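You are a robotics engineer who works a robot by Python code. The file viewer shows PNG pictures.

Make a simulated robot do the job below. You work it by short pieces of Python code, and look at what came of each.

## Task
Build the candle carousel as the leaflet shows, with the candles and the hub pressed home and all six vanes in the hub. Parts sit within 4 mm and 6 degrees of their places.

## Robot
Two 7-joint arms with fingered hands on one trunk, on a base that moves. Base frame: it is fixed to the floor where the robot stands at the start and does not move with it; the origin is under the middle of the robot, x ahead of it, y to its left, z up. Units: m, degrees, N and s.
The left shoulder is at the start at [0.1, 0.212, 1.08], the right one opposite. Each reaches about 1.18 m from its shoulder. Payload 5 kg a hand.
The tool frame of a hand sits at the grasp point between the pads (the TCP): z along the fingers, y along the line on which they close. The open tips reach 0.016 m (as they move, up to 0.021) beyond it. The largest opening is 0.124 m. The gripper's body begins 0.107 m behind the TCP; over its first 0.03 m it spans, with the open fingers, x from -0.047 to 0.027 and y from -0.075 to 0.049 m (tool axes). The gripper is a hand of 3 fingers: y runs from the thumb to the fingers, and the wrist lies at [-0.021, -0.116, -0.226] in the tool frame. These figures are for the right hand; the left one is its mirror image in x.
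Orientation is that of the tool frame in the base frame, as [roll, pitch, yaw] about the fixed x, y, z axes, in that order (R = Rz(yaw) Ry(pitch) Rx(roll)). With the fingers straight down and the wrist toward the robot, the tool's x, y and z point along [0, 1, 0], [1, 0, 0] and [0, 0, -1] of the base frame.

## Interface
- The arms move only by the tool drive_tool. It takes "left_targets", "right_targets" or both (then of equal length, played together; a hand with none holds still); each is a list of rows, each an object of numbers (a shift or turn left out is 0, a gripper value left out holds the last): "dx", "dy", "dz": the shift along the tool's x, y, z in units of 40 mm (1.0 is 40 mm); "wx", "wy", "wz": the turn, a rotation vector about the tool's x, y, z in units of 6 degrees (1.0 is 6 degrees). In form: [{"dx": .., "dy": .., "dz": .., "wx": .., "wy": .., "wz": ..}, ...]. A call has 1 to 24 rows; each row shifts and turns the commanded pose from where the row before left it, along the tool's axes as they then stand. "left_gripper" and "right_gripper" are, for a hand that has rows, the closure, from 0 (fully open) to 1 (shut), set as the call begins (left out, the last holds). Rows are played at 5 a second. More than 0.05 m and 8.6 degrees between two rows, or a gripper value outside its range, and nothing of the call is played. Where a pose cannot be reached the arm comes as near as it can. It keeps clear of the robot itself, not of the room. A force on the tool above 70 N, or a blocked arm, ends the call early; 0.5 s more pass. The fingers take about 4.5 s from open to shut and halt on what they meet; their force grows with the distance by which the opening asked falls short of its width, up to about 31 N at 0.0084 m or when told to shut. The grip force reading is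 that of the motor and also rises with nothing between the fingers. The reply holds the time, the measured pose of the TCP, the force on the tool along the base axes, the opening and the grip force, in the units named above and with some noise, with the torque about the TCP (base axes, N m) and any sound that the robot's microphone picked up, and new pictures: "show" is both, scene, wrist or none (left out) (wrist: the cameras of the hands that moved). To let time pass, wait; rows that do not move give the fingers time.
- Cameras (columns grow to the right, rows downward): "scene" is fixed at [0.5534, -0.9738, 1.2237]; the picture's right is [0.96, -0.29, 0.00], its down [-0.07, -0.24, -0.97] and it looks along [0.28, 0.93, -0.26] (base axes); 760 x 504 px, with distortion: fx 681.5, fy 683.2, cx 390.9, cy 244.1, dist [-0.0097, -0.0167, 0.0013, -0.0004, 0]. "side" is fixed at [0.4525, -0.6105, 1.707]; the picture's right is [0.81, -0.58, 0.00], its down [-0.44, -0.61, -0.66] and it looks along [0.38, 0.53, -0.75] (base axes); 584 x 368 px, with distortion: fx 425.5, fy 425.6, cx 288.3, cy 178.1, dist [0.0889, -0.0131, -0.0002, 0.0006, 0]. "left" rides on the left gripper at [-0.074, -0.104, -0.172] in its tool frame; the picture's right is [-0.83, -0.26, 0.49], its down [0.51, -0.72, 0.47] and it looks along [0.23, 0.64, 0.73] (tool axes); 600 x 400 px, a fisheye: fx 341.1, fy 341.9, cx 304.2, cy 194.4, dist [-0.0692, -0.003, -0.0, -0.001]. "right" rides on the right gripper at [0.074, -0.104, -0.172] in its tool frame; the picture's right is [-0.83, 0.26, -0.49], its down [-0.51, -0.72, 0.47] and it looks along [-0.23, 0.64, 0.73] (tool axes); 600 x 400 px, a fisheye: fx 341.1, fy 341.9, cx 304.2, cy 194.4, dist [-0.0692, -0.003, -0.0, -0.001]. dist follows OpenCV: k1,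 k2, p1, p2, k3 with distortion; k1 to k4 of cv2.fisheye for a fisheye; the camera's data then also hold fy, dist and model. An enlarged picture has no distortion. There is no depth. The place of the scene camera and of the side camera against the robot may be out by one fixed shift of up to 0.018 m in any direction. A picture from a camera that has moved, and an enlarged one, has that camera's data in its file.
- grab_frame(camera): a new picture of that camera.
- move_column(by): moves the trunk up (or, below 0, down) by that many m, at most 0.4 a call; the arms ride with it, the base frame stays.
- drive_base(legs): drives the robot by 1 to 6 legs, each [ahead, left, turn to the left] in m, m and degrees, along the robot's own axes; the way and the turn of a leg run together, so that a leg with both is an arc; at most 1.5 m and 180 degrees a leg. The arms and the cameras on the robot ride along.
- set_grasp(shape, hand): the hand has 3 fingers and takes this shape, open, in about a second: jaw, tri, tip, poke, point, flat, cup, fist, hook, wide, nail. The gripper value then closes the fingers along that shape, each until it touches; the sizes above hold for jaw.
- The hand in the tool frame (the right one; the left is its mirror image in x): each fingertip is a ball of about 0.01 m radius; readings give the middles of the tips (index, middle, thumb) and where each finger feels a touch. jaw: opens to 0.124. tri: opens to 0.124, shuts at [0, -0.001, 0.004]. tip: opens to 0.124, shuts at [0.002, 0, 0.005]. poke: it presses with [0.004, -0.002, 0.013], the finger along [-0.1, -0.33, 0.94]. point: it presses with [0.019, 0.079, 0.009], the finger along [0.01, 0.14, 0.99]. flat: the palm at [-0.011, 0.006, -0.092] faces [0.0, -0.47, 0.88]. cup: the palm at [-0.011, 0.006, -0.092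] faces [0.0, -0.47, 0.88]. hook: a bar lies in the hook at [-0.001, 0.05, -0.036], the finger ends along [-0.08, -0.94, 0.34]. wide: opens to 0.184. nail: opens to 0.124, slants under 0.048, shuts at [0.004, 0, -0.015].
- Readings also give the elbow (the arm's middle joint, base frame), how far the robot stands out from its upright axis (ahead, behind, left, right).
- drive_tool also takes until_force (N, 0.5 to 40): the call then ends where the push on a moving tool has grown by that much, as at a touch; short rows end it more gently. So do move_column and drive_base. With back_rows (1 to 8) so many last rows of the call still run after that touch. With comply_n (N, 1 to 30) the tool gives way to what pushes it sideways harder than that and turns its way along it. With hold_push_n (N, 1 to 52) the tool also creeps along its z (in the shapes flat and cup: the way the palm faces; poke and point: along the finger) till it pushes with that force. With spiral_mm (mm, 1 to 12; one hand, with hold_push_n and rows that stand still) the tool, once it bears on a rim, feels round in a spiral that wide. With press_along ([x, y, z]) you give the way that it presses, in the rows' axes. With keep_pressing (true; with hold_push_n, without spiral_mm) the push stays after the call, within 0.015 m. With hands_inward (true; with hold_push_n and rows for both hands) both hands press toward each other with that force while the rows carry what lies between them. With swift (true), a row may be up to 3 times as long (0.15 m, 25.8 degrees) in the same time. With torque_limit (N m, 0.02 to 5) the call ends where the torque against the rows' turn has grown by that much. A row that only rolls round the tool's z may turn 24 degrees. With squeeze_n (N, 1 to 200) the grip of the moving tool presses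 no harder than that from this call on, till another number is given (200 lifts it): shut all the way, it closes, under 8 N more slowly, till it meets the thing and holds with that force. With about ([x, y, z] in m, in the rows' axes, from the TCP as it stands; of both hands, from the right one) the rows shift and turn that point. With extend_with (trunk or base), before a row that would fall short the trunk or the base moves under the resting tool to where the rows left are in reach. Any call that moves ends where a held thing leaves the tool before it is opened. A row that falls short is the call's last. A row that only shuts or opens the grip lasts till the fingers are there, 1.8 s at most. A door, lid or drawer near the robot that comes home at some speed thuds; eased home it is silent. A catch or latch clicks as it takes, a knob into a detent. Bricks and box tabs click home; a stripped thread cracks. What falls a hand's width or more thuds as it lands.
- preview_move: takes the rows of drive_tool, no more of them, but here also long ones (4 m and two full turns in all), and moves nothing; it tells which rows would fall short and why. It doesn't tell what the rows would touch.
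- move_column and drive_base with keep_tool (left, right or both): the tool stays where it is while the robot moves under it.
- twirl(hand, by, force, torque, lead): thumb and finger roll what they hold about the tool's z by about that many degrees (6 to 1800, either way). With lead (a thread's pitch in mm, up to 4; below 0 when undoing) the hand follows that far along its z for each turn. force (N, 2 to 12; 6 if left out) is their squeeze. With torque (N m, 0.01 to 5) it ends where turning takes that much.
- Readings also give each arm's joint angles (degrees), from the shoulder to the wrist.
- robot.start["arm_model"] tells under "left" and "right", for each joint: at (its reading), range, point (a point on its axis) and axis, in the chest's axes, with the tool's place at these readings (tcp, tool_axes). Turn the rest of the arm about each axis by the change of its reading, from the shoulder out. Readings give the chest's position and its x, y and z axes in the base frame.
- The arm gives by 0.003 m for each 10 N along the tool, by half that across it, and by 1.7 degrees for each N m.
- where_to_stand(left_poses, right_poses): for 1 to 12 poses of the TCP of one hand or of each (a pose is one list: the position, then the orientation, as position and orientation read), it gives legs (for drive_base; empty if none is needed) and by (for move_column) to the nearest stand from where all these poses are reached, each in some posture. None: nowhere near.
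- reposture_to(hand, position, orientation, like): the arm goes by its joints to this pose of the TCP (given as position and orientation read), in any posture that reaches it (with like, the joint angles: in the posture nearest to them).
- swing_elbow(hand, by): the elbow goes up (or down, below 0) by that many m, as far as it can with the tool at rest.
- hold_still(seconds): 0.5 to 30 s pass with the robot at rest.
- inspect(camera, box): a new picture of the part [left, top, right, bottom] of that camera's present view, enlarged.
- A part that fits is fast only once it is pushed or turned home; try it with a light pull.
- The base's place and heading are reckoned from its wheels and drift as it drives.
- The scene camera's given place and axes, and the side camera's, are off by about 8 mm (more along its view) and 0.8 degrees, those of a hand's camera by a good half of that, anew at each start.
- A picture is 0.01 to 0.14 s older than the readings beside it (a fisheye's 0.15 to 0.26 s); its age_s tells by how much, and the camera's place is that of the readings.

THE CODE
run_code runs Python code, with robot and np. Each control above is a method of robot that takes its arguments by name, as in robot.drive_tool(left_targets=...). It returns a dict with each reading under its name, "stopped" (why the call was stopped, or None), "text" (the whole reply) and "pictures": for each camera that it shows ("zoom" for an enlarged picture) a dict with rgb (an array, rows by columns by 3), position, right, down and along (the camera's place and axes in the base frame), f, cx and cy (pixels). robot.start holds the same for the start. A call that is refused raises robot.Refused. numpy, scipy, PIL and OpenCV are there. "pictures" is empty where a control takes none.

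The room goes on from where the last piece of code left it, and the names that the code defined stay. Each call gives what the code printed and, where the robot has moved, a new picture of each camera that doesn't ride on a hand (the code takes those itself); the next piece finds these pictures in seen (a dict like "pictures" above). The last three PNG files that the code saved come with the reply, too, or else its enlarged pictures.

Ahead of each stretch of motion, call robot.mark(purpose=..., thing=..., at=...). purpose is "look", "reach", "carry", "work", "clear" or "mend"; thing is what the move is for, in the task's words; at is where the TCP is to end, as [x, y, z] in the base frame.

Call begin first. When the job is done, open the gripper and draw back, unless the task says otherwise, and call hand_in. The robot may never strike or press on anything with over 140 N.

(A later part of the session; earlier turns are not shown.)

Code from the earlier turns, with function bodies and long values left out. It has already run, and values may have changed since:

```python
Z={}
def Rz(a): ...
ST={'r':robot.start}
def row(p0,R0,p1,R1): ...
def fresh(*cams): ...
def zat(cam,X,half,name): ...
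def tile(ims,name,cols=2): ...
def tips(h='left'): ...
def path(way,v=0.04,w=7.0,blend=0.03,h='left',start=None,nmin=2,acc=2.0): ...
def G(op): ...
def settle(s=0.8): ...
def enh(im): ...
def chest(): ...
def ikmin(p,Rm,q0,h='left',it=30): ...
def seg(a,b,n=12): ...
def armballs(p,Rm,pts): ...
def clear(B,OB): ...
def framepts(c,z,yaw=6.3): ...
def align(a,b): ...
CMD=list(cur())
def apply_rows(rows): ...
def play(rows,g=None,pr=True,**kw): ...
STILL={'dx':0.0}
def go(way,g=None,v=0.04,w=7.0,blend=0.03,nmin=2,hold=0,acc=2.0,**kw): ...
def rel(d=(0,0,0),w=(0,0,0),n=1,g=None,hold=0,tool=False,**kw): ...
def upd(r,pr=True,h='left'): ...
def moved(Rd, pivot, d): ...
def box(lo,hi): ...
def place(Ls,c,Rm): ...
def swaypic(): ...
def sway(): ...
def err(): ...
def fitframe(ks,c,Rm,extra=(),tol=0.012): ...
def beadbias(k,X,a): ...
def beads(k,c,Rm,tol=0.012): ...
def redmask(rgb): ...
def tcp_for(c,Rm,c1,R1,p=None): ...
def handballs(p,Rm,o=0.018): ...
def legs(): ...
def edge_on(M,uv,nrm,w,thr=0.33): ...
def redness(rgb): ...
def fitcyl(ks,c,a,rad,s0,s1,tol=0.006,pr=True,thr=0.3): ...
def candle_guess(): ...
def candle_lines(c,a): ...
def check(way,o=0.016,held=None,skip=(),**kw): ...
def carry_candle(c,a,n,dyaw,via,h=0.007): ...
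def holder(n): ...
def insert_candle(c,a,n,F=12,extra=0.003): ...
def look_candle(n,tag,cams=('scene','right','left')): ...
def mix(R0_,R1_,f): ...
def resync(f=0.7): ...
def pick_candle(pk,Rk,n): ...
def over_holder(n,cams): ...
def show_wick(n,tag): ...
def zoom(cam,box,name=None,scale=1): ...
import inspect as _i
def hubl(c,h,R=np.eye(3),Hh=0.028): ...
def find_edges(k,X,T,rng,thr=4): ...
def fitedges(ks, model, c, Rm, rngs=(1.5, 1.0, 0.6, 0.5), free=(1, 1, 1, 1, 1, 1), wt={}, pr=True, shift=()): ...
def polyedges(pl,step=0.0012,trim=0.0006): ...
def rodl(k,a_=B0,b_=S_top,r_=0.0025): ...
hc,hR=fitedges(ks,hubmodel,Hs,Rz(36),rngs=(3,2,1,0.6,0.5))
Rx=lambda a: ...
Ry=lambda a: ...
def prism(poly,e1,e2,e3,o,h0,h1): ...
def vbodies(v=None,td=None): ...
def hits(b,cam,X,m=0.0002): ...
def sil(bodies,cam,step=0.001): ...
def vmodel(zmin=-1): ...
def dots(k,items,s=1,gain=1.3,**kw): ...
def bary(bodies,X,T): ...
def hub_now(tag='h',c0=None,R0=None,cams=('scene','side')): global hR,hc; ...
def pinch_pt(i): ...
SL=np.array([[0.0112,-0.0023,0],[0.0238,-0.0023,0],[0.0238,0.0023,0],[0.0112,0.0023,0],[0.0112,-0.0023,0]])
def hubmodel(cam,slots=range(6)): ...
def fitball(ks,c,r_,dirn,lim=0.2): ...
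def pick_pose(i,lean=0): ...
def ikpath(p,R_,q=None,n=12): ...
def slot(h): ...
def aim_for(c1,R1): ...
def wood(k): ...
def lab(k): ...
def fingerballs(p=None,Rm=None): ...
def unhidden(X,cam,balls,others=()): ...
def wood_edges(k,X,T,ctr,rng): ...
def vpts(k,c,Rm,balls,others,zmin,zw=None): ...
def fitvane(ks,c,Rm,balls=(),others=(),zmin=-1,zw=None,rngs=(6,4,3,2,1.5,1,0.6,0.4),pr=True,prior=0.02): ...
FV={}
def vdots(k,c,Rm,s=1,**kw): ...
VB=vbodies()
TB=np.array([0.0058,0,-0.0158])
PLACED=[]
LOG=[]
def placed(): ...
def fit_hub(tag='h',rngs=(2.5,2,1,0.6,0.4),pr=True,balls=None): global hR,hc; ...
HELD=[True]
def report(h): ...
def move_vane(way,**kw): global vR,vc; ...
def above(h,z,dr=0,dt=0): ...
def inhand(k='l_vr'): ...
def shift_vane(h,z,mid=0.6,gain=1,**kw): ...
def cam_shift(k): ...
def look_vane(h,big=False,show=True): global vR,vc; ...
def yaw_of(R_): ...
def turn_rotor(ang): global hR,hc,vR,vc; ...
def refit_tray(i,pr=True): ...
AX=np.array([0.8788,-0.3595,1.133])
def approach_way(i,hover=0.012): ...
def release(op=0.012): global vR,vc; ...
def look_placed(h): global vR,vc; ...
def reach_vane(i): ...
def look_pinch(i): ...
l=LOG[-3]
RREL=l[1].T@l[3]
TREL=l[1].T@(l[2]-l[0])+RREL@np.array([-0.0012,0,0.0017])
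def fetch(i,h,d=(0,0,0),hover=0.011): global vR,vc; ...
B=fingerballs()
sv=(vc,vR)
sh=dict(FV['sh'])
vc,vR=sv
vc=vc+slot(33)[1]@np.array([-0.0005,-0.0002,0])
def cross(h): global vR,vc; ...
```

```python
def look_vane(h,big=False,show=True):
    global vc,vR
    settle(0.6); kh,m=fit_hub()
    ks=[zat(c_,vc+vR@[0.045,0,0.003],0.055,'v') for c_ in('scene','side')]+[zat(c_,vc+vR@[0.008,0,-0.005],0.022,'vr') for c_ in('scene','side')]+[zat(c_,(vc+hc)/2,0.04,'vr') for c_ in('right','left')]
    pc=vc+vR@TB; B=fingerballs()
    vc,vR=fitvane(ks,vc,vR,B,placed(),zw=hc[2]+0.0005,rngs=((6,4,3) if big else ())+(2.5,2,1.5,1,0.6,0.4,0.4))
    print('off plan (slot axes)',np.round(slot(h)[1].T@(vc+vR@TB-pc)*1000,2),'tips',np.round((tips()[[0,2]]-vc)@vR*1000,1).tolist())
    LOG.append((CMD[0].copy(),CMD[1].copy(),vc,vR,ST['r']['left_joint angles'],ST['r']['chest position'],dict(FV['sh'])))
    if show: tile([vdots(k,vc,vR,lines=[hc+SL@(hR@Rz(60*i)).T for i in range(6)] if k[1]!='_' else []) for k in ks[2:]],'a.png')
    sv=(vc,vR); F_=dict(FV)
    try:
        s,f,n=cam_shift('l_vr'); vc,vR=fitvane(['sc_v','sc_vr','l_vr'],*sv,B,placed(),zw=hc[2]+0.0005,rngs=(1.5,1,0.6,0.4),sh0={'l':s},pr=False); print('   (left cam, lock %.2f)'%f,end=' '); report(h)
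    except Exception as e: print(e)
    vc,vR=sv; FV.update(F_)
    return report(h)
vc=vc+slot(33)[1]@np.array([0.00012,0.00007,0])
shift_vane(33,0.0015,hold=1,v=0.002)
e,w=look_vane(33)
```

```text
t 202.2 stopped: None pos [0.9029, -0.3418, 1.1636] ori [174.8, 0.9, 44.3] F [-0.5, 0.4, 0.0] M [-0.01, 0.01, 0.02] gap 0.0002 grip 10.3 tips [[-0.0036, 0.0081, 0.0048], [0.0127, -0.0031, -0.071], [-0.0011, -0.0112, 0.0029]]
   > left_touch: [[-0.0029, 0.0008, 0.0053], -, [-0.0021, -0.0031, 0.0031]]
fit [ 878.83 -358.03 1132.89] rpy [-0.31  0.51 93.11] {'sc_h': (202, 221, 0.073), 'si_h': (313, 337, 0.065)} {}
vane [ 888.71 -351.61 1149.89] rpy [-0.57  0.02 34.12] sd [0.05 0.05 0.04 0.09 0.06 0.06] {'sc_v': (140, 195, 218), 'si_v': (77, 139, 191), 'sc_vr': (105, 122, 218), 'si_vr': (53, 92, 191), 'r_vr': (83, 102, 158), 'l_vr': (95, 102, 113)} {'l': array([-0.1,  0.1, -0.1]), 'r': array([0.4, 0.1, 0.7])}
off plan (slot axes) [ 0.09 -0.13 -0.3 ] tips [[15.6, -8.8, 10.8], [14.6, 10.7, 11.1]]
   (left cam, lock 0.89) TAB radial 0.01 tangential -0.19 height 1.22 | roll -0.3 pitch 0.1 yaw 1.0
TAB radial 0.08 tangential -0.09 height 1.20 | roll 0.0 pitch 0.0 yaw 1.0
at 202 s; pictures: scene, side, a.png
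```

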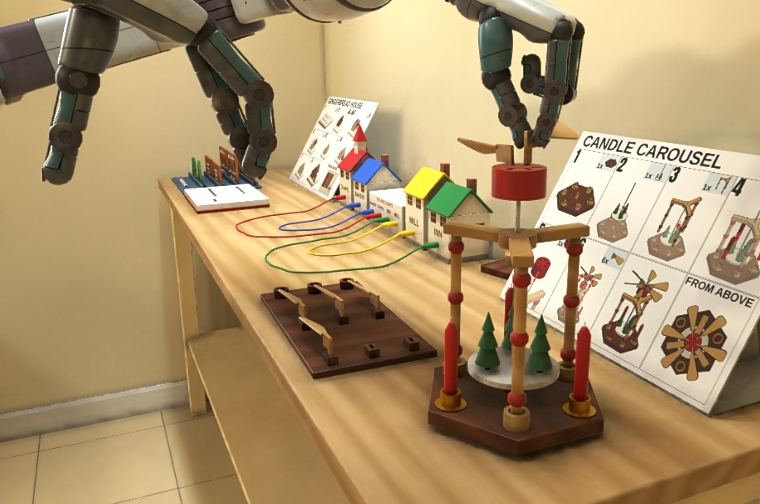

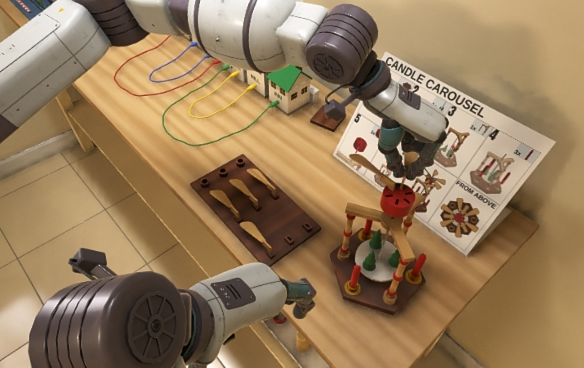

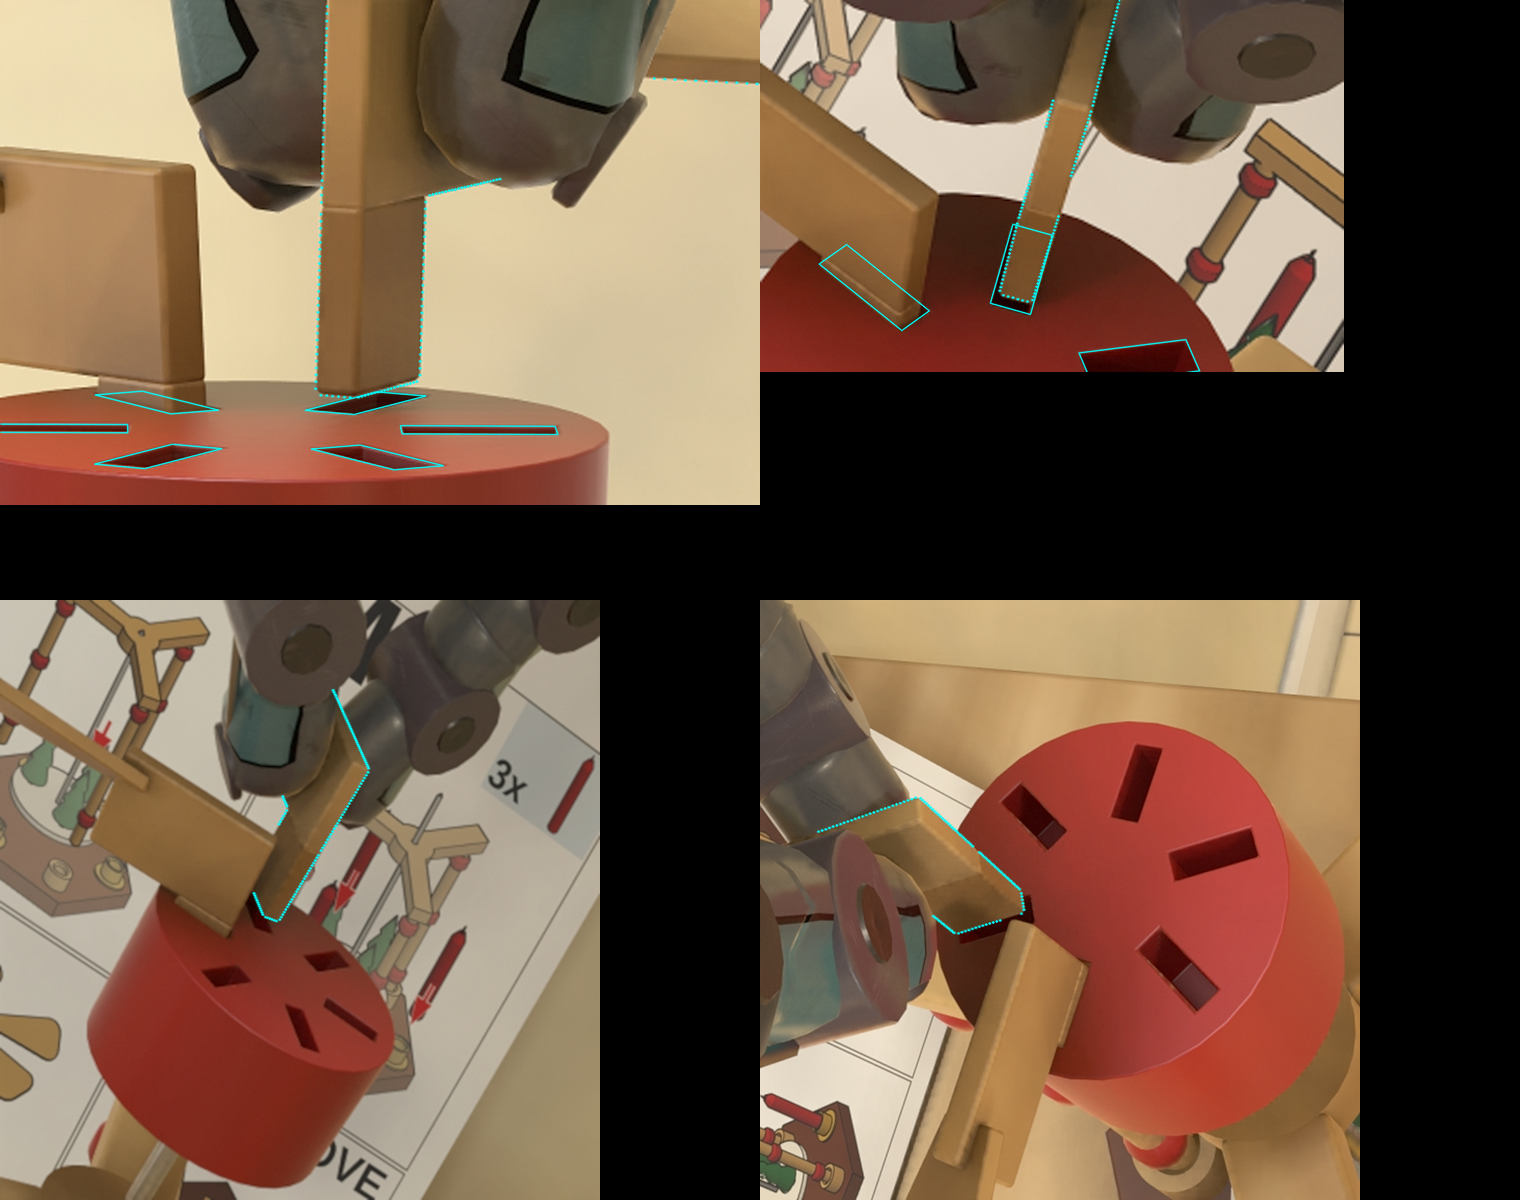

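```python
shift_vane(33,-0.0148,mid=0.07,v=0.0022,until_force=4.5)
e,w=look_vane(33)
```

```text
t 204.2 stopped: None pos [0.9031, -0.3402, 1.1497] ori [174.8, 0.9, 44.3] F [-1.0, -0.3, 1.0] M [0.03, -0.01, -0.05] gap 0.0017 grip 10.2 tips [[-0.0031, 0.0083, 0.0051], [0.0127, -0.0031, -0.071], [-0.0009, -0.0108, 0.0027]]
   > left_touch: [[-0.0025, 0.0023, 0.004], -, [-0.0033, -0.0028, 0.0047]]
fit [ 878.86 -358.33 1132.9 ] rpy [-0.22  0.46 93.57] {'sc_h': (201, 213, 0.047), 'si_h': (299, 320, 0.03)} {}
vane [ 888.83 -352.17 1135.96] rpy [-0.02  0.49 36.64] sd [0.09 0.08 0.06 0.19 0.11 0.06] {'sc_v': (88, 121, 152), 'si_v': (65, 76, 131), 'sc_vr': (30, 48, 152), 'si_vr': (32, 37, 131), 'r_vr': (52, 56, 111), 'l_vr': (47, 55, 62)} {'l': array([0.9, 1. , 0.4]), 'r': array([0.1, 0.4, 0.2])}
off plan (slot axes) [-0.27 -0.07  2.02] tips [[17.2, -8.6, 10.4], [16.8, 10.7, 11.0]]
   (left cam, lock 0.90) TAB radial -0.15 tangential 0.12 height -12.74 | roll 0.8 pitch 0.4 yaw 3.2
TAB radial -0.13 tangential 0.03 height -12.77 | roll 0.5 pitch 0.4 yaw 3.1
at 204 s; pictures: scene, side, a.png
```

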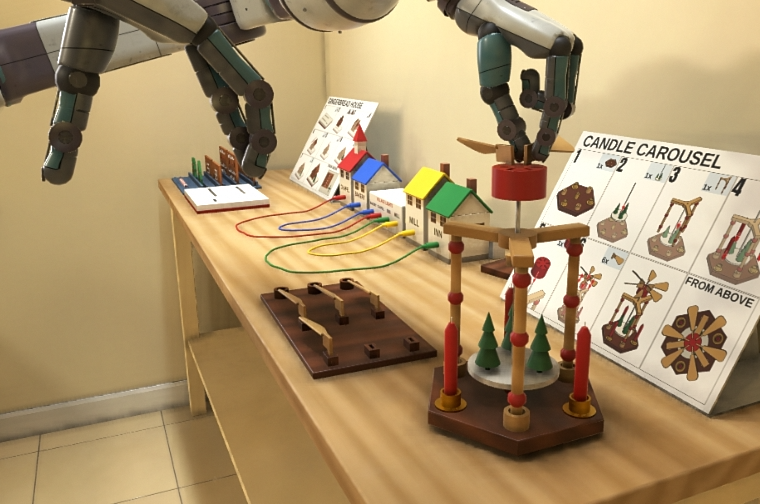

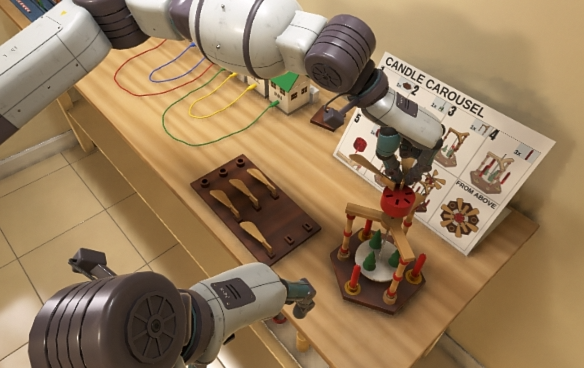

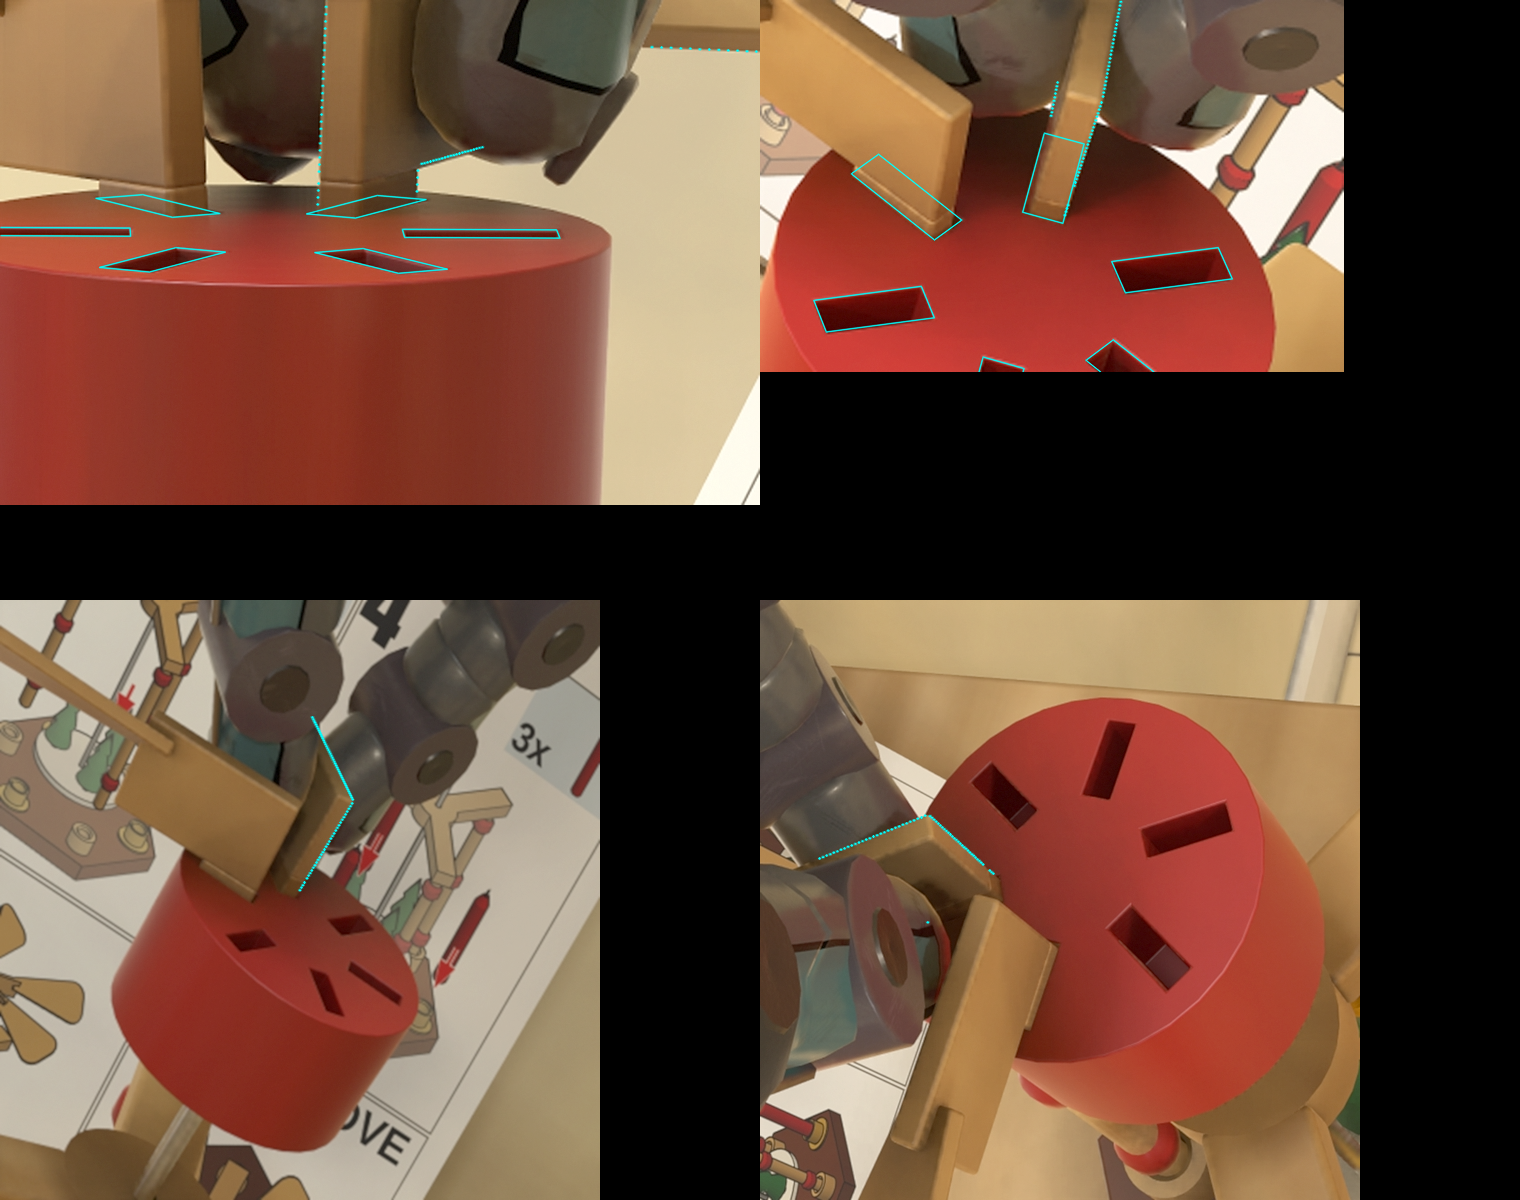

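```python
def turn_rotor(ang,dz=0,ff=(0.0018,0,0)):
    global hc,hR,vc,vR
    p0,R0=CMD; ax=np.array([0.8788,-0.3592,hc[2]]); n=12; way=[]
    for t in np.linspace(0,1,n+1)[1:]:
        Rd=Rz(ang*t); way.append((hc+(ax-hc+ff)*min(1,2*t)+Rd@(p0-hc)+[0,0,0.0008*min(1,4*t,4*(1-t))+dz*t],Rd@R0))
    robot.mark(purpose='work',thing='hub',at=[float(x) for x in way[-1][0]])
    r=go(way,w=7,blend=0,acc=2.5,hold=0)
    vc=ax+Rd@(vc-hc); vR=Rd@vR; hc=ax; hR=Rz(yaw_of(hR)+ang); return r
ENTRY=[LOG[-2]]
turn_rotor(96-yaw_of(slot(36)[1]),dz=-0.0005)
e,w=look_vane(96,big=True)
```

```text
t 207.1 stopped: None pos [0.8745, -0.3295, 1.1495] ori [174.4, 0.7, 106.6] F [0.6, -0.1, 2.0] M [-0.06, -0.01, 0.0] gap 0.0 grip 10.5 tips [[-0.0041, 0.0079, 0.0057], [0.0127, -0.0031, -0.071], [-0.0009, -0.0108, 0.0032]]
   > left_touch: [[-0.0019, 0.0011, 0.0049], -, [-0.0032, -0.0043, 0.0061]]
fit [ 875.8  -359.6  1132.93] rpy [ -0.21   0.87 154.49] {'sc_h': (189, 205, 0.026), 'si_h': (184, 202, 0.074)} {}
vane [ 875.14 -348.06 1135.46] rpy [ 0.08  0.72 96.89] sd [0.1  0.09 0.1  0.1  0.16 0.11] {'sc_v': (68, 75, 112), 'si_v': (35, 59, 113), 'sc_vr': (18, 18, 112), 'si_vr': (34, 38, 113), 'r_vr': (59, 88, 163), 'l_vr': (38, 38, 57)} {'l': array([-0.1,  0.4,  0.2]), 'r': array([-0.2,  0. , -0.3])}
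off plan (slot axes) [-0.37  2.67 -0.49] tips [[16.0, -9.6, 9.6], [15.9, 9.6, 10.2]]
   (left cam, lock 0.83) TAB radial -0.25 tangential 0.02 height -13.20 | roll 0.5 pitch 0.5 yaw 2.3
TAB radial -0.29 tangential 0.21 height -13.26 | roll 0.9 pitch 0.5 yaw 2.4
at 207 s; pictures: scene, side, a.png
```

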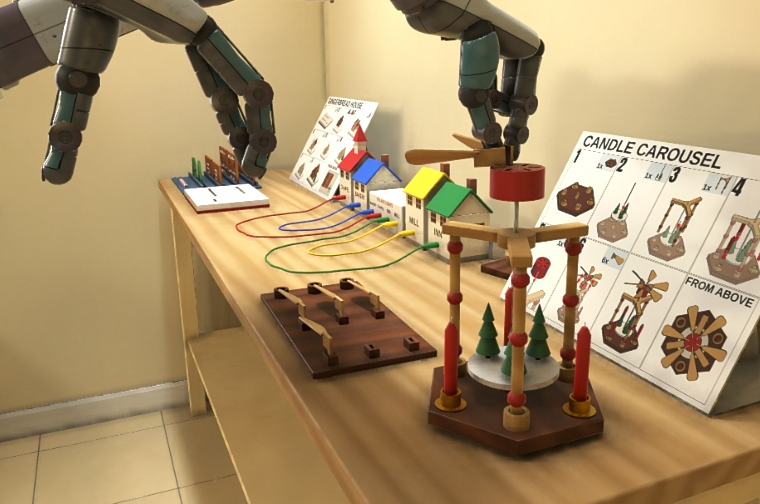

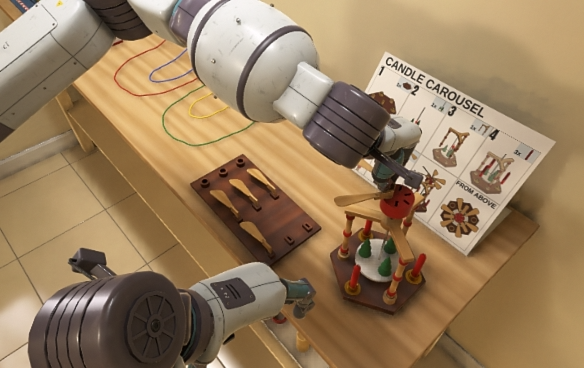

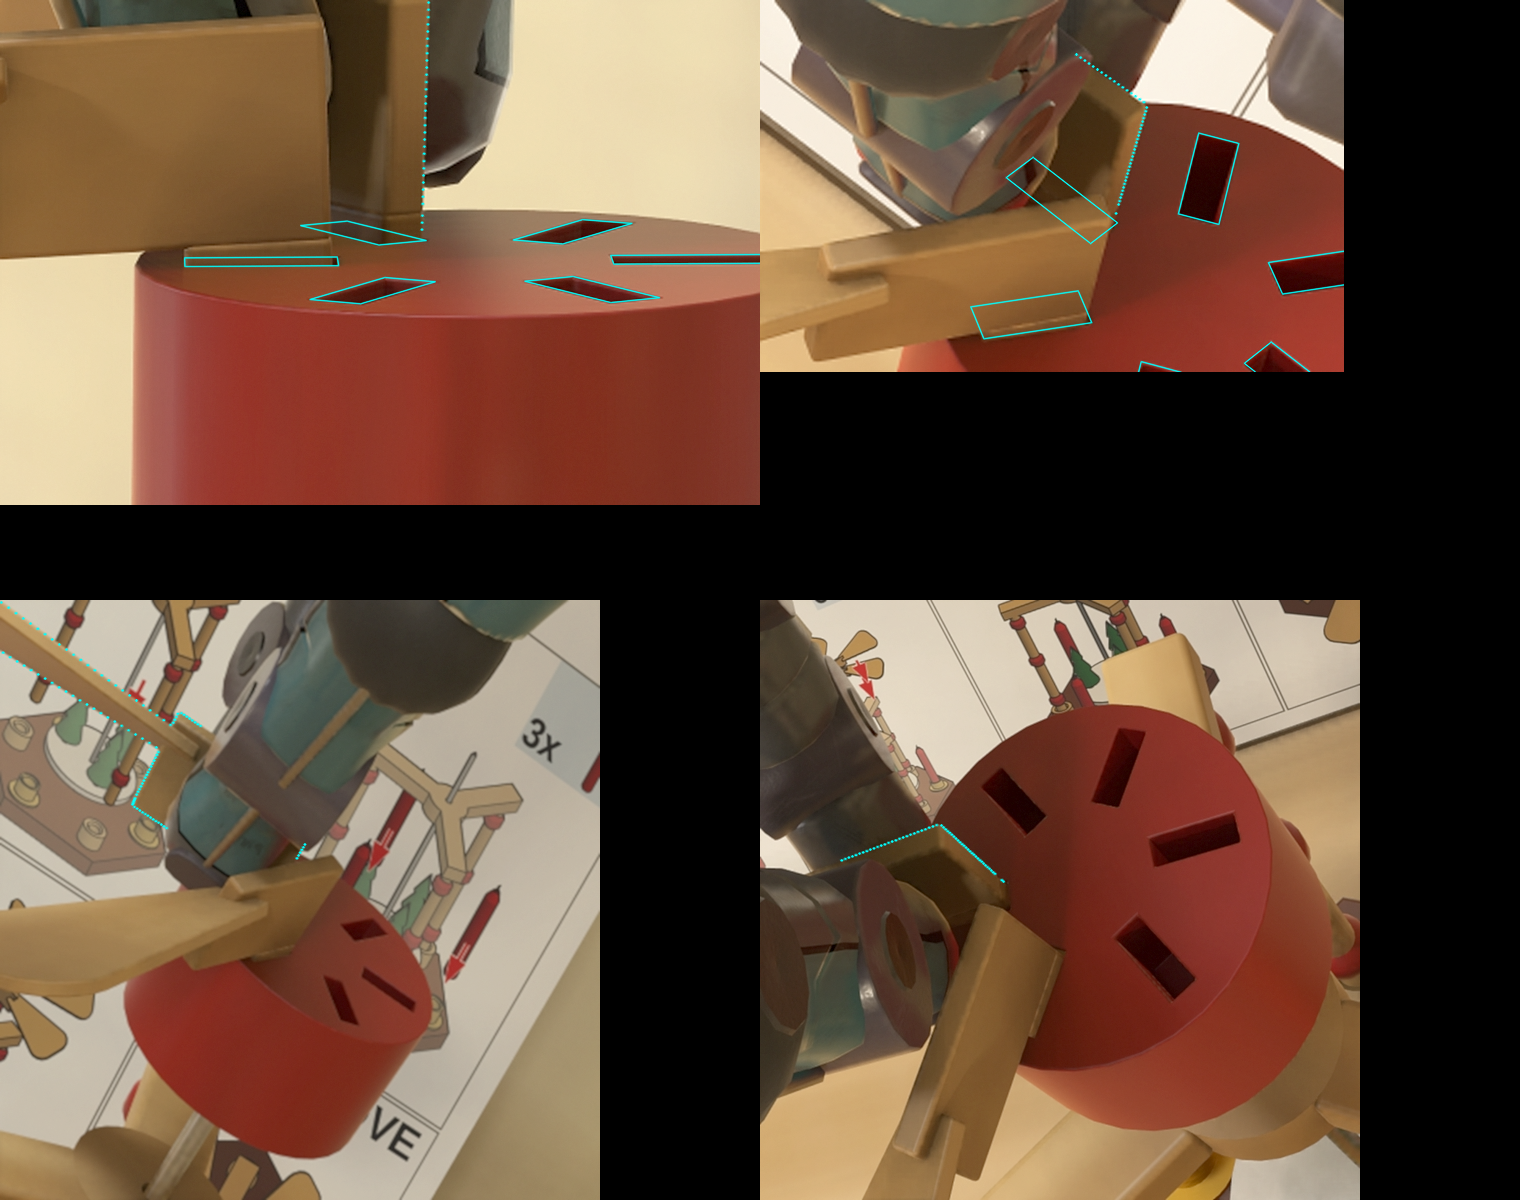

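```python
print('aim',LOG[-2][0],LOG[-1][0]); err()
def release(op=0.0122,out=0.0015):
    p0,R0=CMD; d=np.r_[(np.array([0.8787,-0.3588])-hc[:2]),0]; d2=np.r_[vR[:2,0],0]*out; top=np.array([*(p0+d+d2)[:2],1.195])
    robot.mark(purpose='clear',thing='vane',at=[float(x) for x in top])
    play([row(p0,R0,p0+d,R0),row(p0,R0,p0+d2/2,R0),row(p0,R0,p0+d2/2,R0),STILL],g=G(op),pr=True)
    if ST['r']['left_finger_gap']<0.009: rel(g=G(op))
    go([(top,R0)],v=0.02,acc=2,pr=True); HELD[0]=False
def check_all(show=True):
    global vc,vR
    out=[];ims=[]; ks=[zat(c_,hc+[0,0,0.005],0.085,'all') for c_ in('scene','side')]+[zat(c_,hc+[0,0,0.008],0.036,'alr') for c_ in('scene','side')]; pl=placed(); B=fingerballs()
    for j,(c_,R_) in enumerate(pl):
        vc,vR=fitvane(ks,c_,R_,B,pl[:j]+pl[j+1:],zw=hc[2]+0.0005,pr=False); print(j,'heading %.1f'%yaw_of(vR),'inl',FV['inl'],'sd',FV['sd'].max().round(2),end=' '); e,w=report(yaw_of(R_)); PLACED[j]=(hR.T@(vc-hc),hR.T@vR); pl[j]=(vc,vR)
    m=lambda j:(lambda cam:(lambda X,T:(X[(X[:,2]>-0.001)&unhidden(pl[j][0]+X@pl[j][1].T,pl[j][0]+pl[j][1]@cam,B,pl[:j]+pl[j+1:])],T))(*sil(VB,cam,0.002)))
    if show: tile([dots(k,[(m(j),*pl[j]) for j in range(len(pl))]) for k in ks],'a.png')
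def after_release():
    PLACED.append((hR.T@(vc-hc),hR.T@vR@Ry(2.5))); settle(1.0); fit_hub(rngs=(4,3,2.5,2,1,0.6,0.4)); check_all()
release(); after_release()
```

```text
aim [ 0.9042 -0.339   1.148 ] [ 0.8752 -0.3278  1.1475]
cam-tcp [ 0.8735 -0.3294  1.1497] off aim mm [-1.8 -1.6  2.1] deg [ 0.1  -0.1   0.09] | reading off aim [-0.7 -1.7  2. ] | idle hand seen [-0.32 -0.24] [0.5315, -0.4205, 1.1667]
t 208.3 stopped: None pos [0.8763, -0.327, 1.1505] ori [174.4, 0.7, 106.6] F [0.6, 0.5, 2.7] M [0.0, 0.04, -0.03] gap 0.0174 grip 0.0 tips [[-0.0034, 0.0166, 0.0047], [0.0132, -0.0047, -0.0631], [-0.0007, -0.0193, 0.0031]]
   > left_touch: [-, -, [-0.0054, -0.0196, 0.0131]]
t 209.8 stopped: None pos [0.876, -0.3286, 1.197] ori [174.4, 0.6, 106.6] F [-0.1, 0.5, -0.1] M [0.01, 0.02, 0.01] gap 0.0138 grip 0.0 tips [[-0.0028, 0.0159, 0.0052], [0.013, -0.0052, -0.0568], [-0.0003, -0.017, 0.0039]]
fit [ 878.69 -358.09 1132.94] rpy [  0.37   0.43 156.55] {'sc_h': (188, 201, 0.043), 'si_h': (253, 294, 0.073)} {}
0 heading 157.3 inl 275 sd 0.37 TAB radial -0.45 tangential -0.94 height -13.93 | roll -3.1 pitch 2.8 yaw 0.8
1 heading 96.5 inl 434 sd 0.13 TAB radial -0.56 tangential 0.35 height -13.45 | roll 2.4 pitch 3.3 yaw -0.1
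at 210 s; pictures: scene, side, a.png
```

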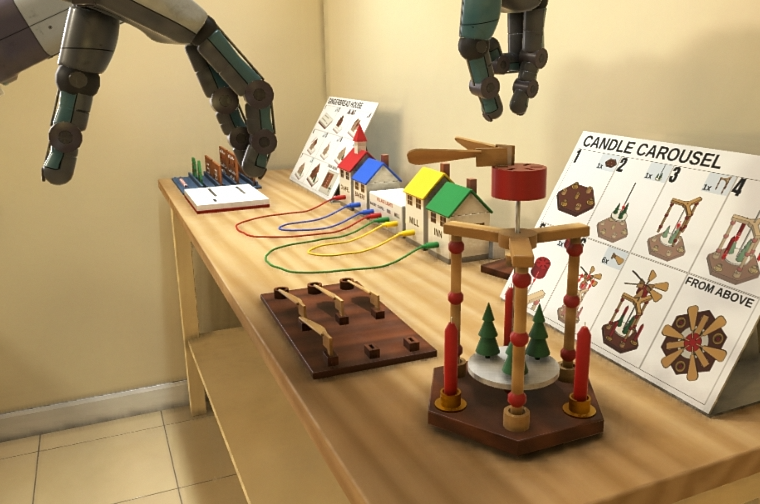

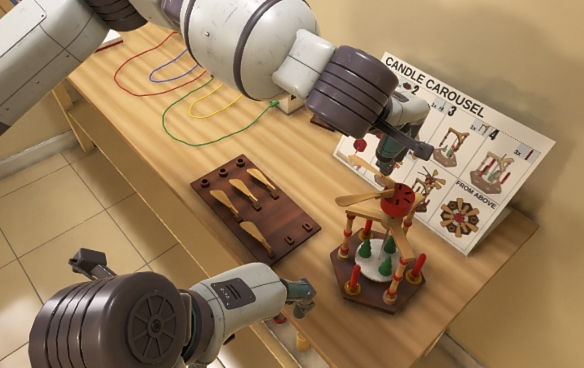

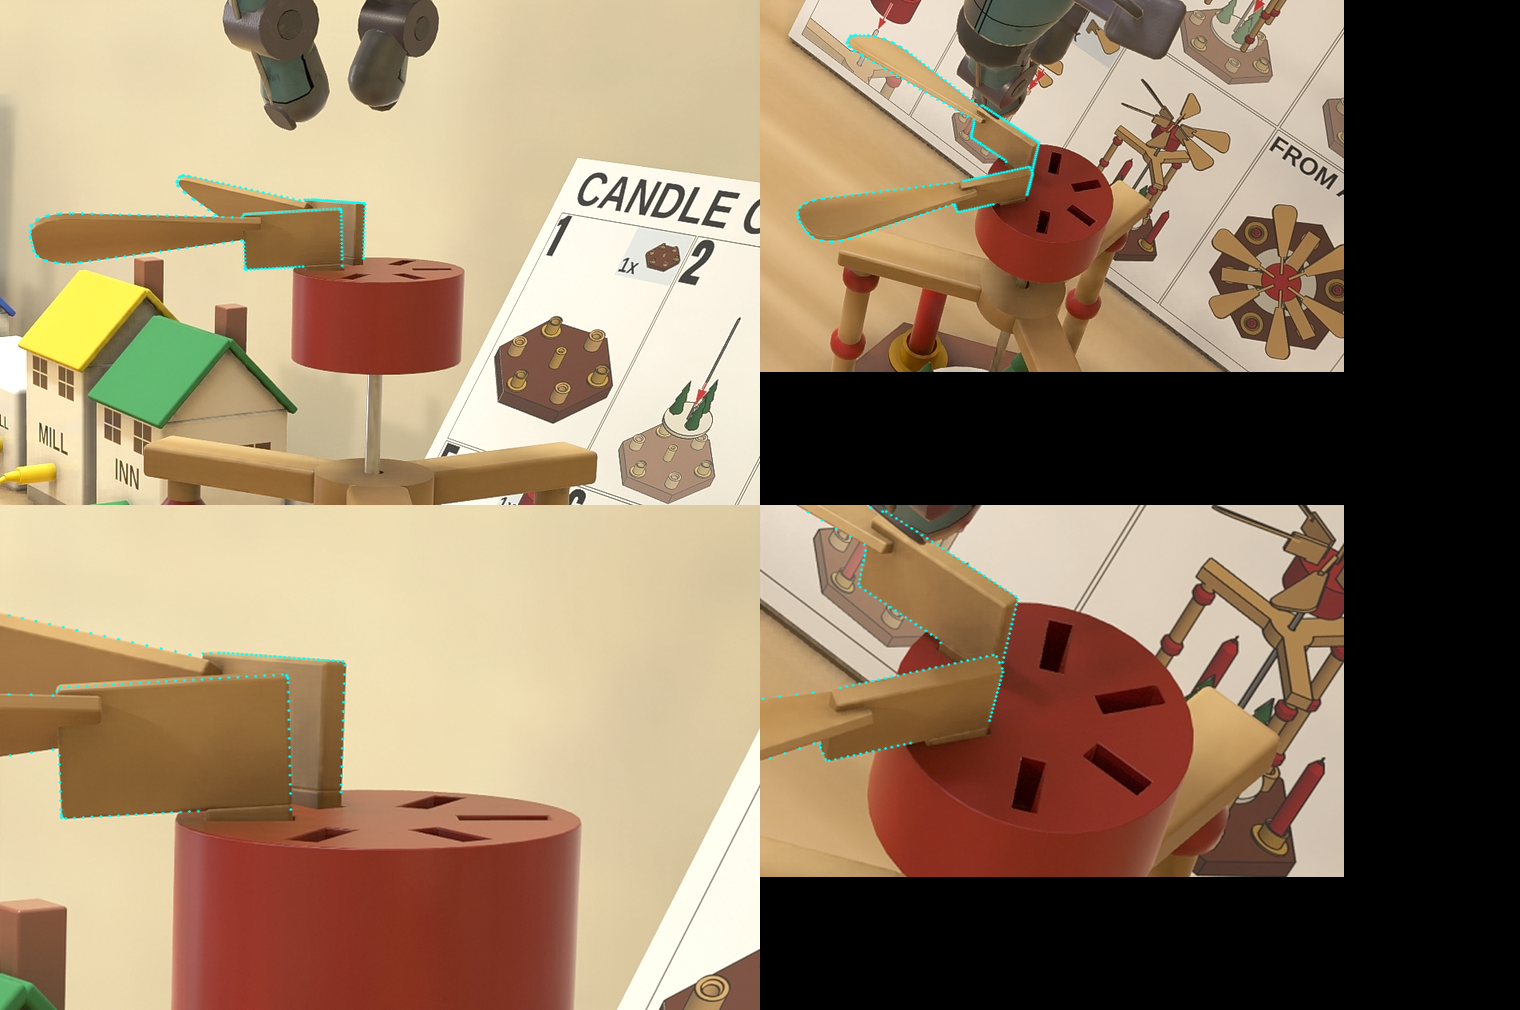

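```python
l=ENTRY[-1]; RREL=l[1].T@l[3]; TREL=l[1].T@(l[2]-l[0])+RREL@np.array([0,0,-0.002]); PIN=np.array([0.0165,-0.001,0.0135])
refit_tray(4)
tile(reach_vane(4),'a.png')
```

```text
fit [ 709.22 -200.57  886.04] rpy [ 0.34  5.08 94.48] {'sc_tv': (205, 222, 0.106), 'si_tv': (233, 234, 0.029), 'sc_tvr': (164, 164, 0.036), 'si_tvr': (147, 147, 0.03)} {}
  moved [-0.0279 -0.0843  0.0417]
clear {'frame': (115, 'thumb'), 'rod': (71, 'thumb'), 'leaflet': (290, 'fing'), 'candles': (182, 'fing'), 'rhand': (88, 'cam'), 'rotor': (21, 'thumb')} joint margin 12 elbow end [0.61 0.25 1.26]
t 213.2 stopped: None pos [0.7083, -0.181, 0.9055] ori [176.5, 5.7, 102.8] F [0.2, -0.7, -0.8] M [-0.01, 0.02, -0.01] gap 0.0151 grip 0.0 tips [[-0.0032, 0.0175, 0.0042], [0.013, -0.0052, -0.0568], [0.0004, -0.0187, 0.0041]]
cam-tcp [ 0.7084 -0.1807  0.9036] off aim mm [-1.  -0.3  1.2] deg [0.56 0.06 0.23] | reading off aim [-1.1 -0.5  3.1] | idle hand seen [-0.05 -0.06] [0.5318, -0.4209, 1.1667]
index [ 18.3 -18.3  16. ] 9.7 0.14 thumb [15.5 19.7 14.9] 11.4 0.17 | by aim [[17.7, -19.7, 15.3], [16.3, 16.5, 12.5]] | by reading [[17.5, -18.7, 16.5], [16.0, 17.5, 13.6]]
at 213 s; pictures: scene, side, a.png
```

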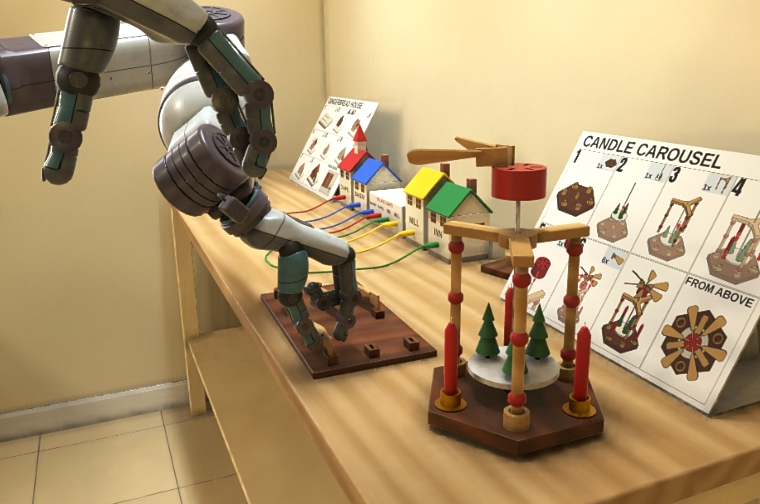

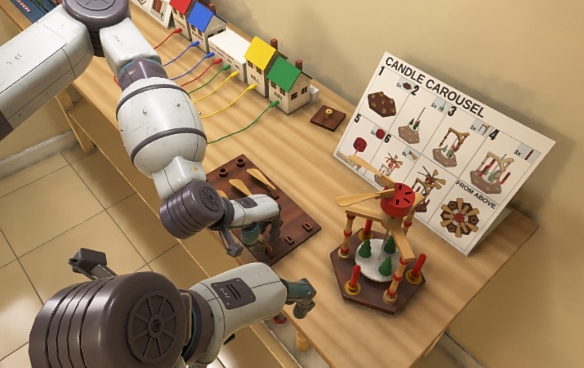

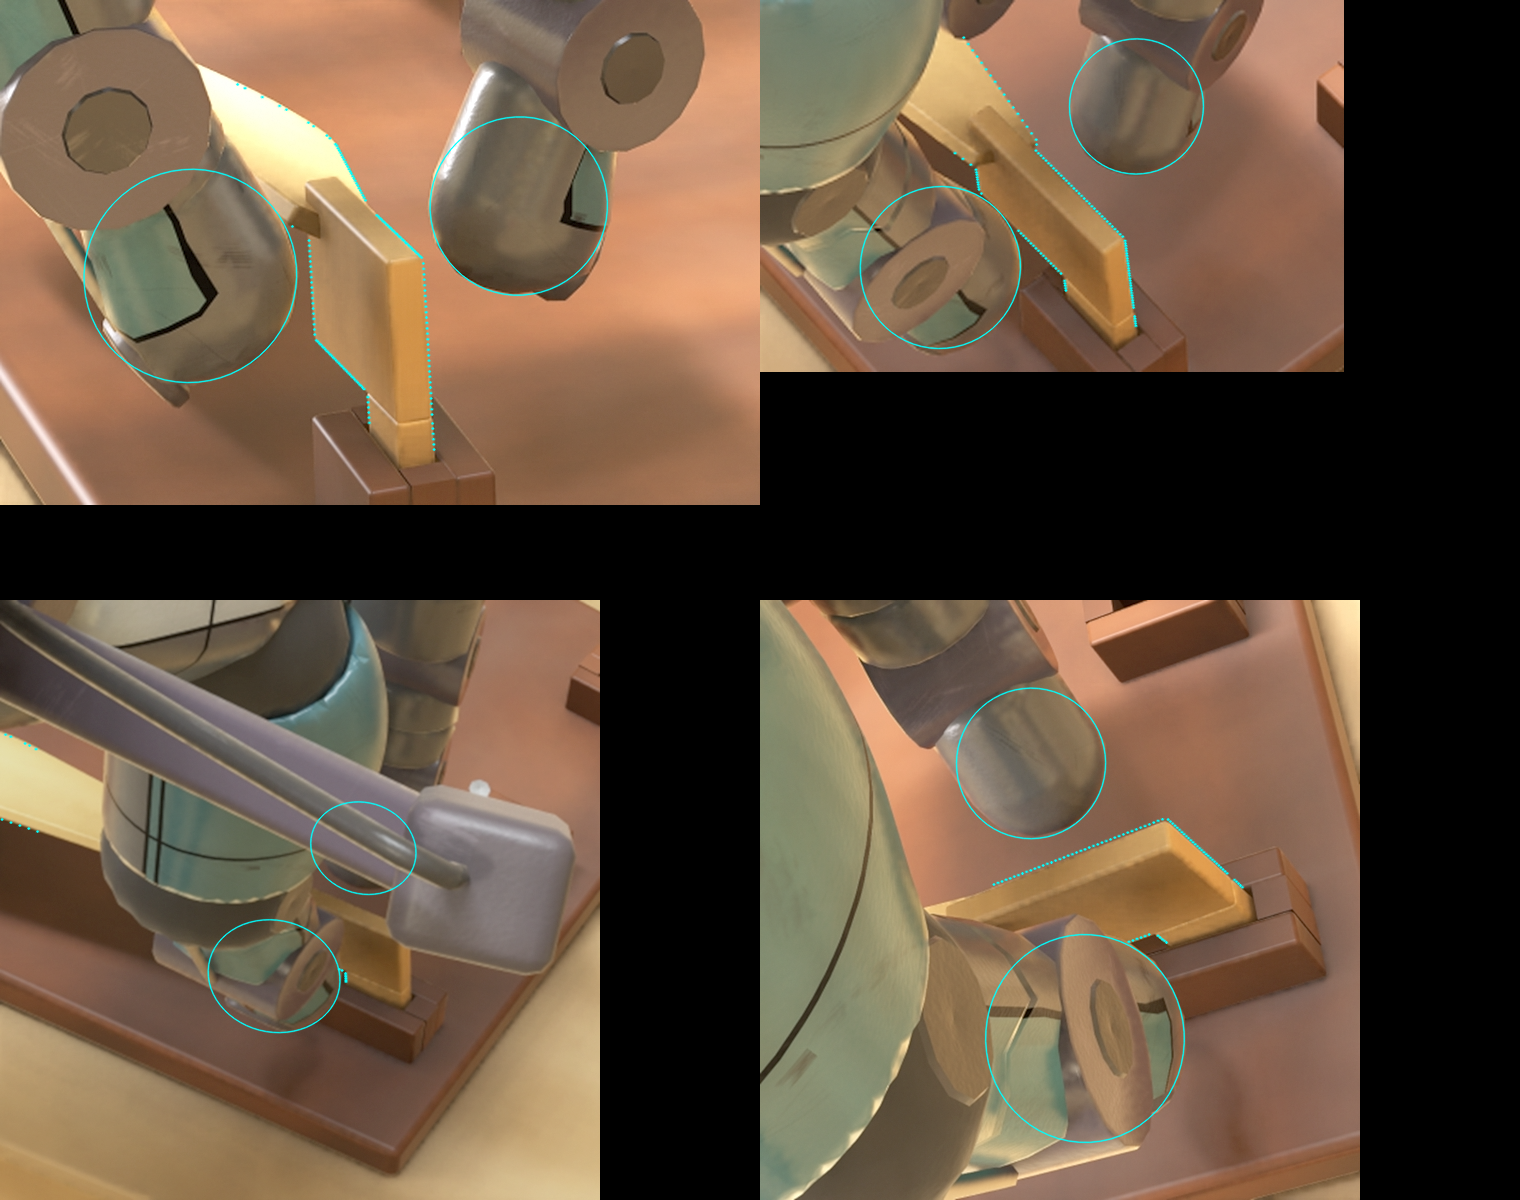

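```python
e,w=fetch(4,36,d=(0.0002,-0.0002,-0.0027))
```

```text
t 214.1 stopped: None pos [0.7093, -0.1813, 0.902] ori [176.5, 5.7, 102.8] F [-0.6, -0.8, 1.4] M [0.0, 0.01, 0.01] gap 0.0 grip 5.4 tips [[-0.0032, 0.0111, 0.0057], [0.013, -0.0052, -0.0568], [-0.0001, -0.0102, 0.0048]]
   > left_touch: [[-0.0021, 0.0035, 0.0055], -, [-0.0008, -0.0009, 0.0057]]
t 214.8 stopped: None pos [0.7093, -0.1812, 0.9016] ori [176.5, 5.7, 102.8] F [-1.2, -1.0, 0.4] M [-0.01, -0.01, 0.0] gap 0.0 grip 10.1 tips [[-0.0044, 0.0099, 0.005], [0.0131, -0.0043, -0.0639], [0.0002, -0.0088, 0.0042]]
   > left_mean force: [-0.51, 0.09, 0.09]
   > left_touch: [[-0.0027, 0.0038, 0.0053], -, [-0.0014, -0.0009, 0.0044]]
clear {'frame': (125, 'fing'), 'rod': (81, 'held'), 'leaflet': (246, 'held'), 'candles': (183, 'fing'), 'rhand': (110, 'cam'), 'hub': (61, 'held'), 'rotor': (39, 'held')} joint margin 12 elbow end [0.62 0.16 1.36]
22
t 219.6 stopped: None pos [0.9024, -0.3391, 1.1773] ori [175.0, 0.7, 47.0] F [-0.5, -0.3, -1.1] M [-0.01, -0.01, 0.02] gap 0.0 grip 10.2 tips [[-0.0044, 0.0099, 0.005], [0.0131, -0.002, -0.0707], [0.0003, -0.0093, 0.0026]]
   > left_touch: [[-0.0033, 0.0034, 0.0049], -, [-0.0025, -0.0012, 0.0038]]
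fit [ 878.66 -358.07 1132.92] rpy [  0.35   0.52 156.48] {'sc_h': (189, 201, 0.047), 'si_h': (254, 278, 0.065)} {}
vane [ 887.72 -351.22 1160.15] rpy [ 2.45  0.2  36.77] sd [0.05 0.05 0.04 0.08 0.06 0.05] {'sc_v': (169, 198, 224), 'si_v': (100, 149, 195), 'sc_vr': (130, 132, 224), 'si_vr': (58, 115, 195), 'r_vr': (89, 117, 181), 'l_vr': (80, 94, 131)} {'l': array([0.9, 0.4, 0.4]), 'r': array([0.5, 0.4, 1.1])}
off plan (slot axes) [-0.43  0.73  0.44] tips [[17.0, -9.6, 12.6], [18.2, 10.2, 12.4]]
   (left cam, lock 0.91) TAB radial 0.15 tangential 0.93 height 11.37 | roll 2.9 pitch 0.1 yaw 0.3
TAB radial -0.40 tangential 0.71 height 11.45 | roll 3.1 pitch 0.2 yaw 0.3
at 220 s; pictures: scene, side, a.png
```

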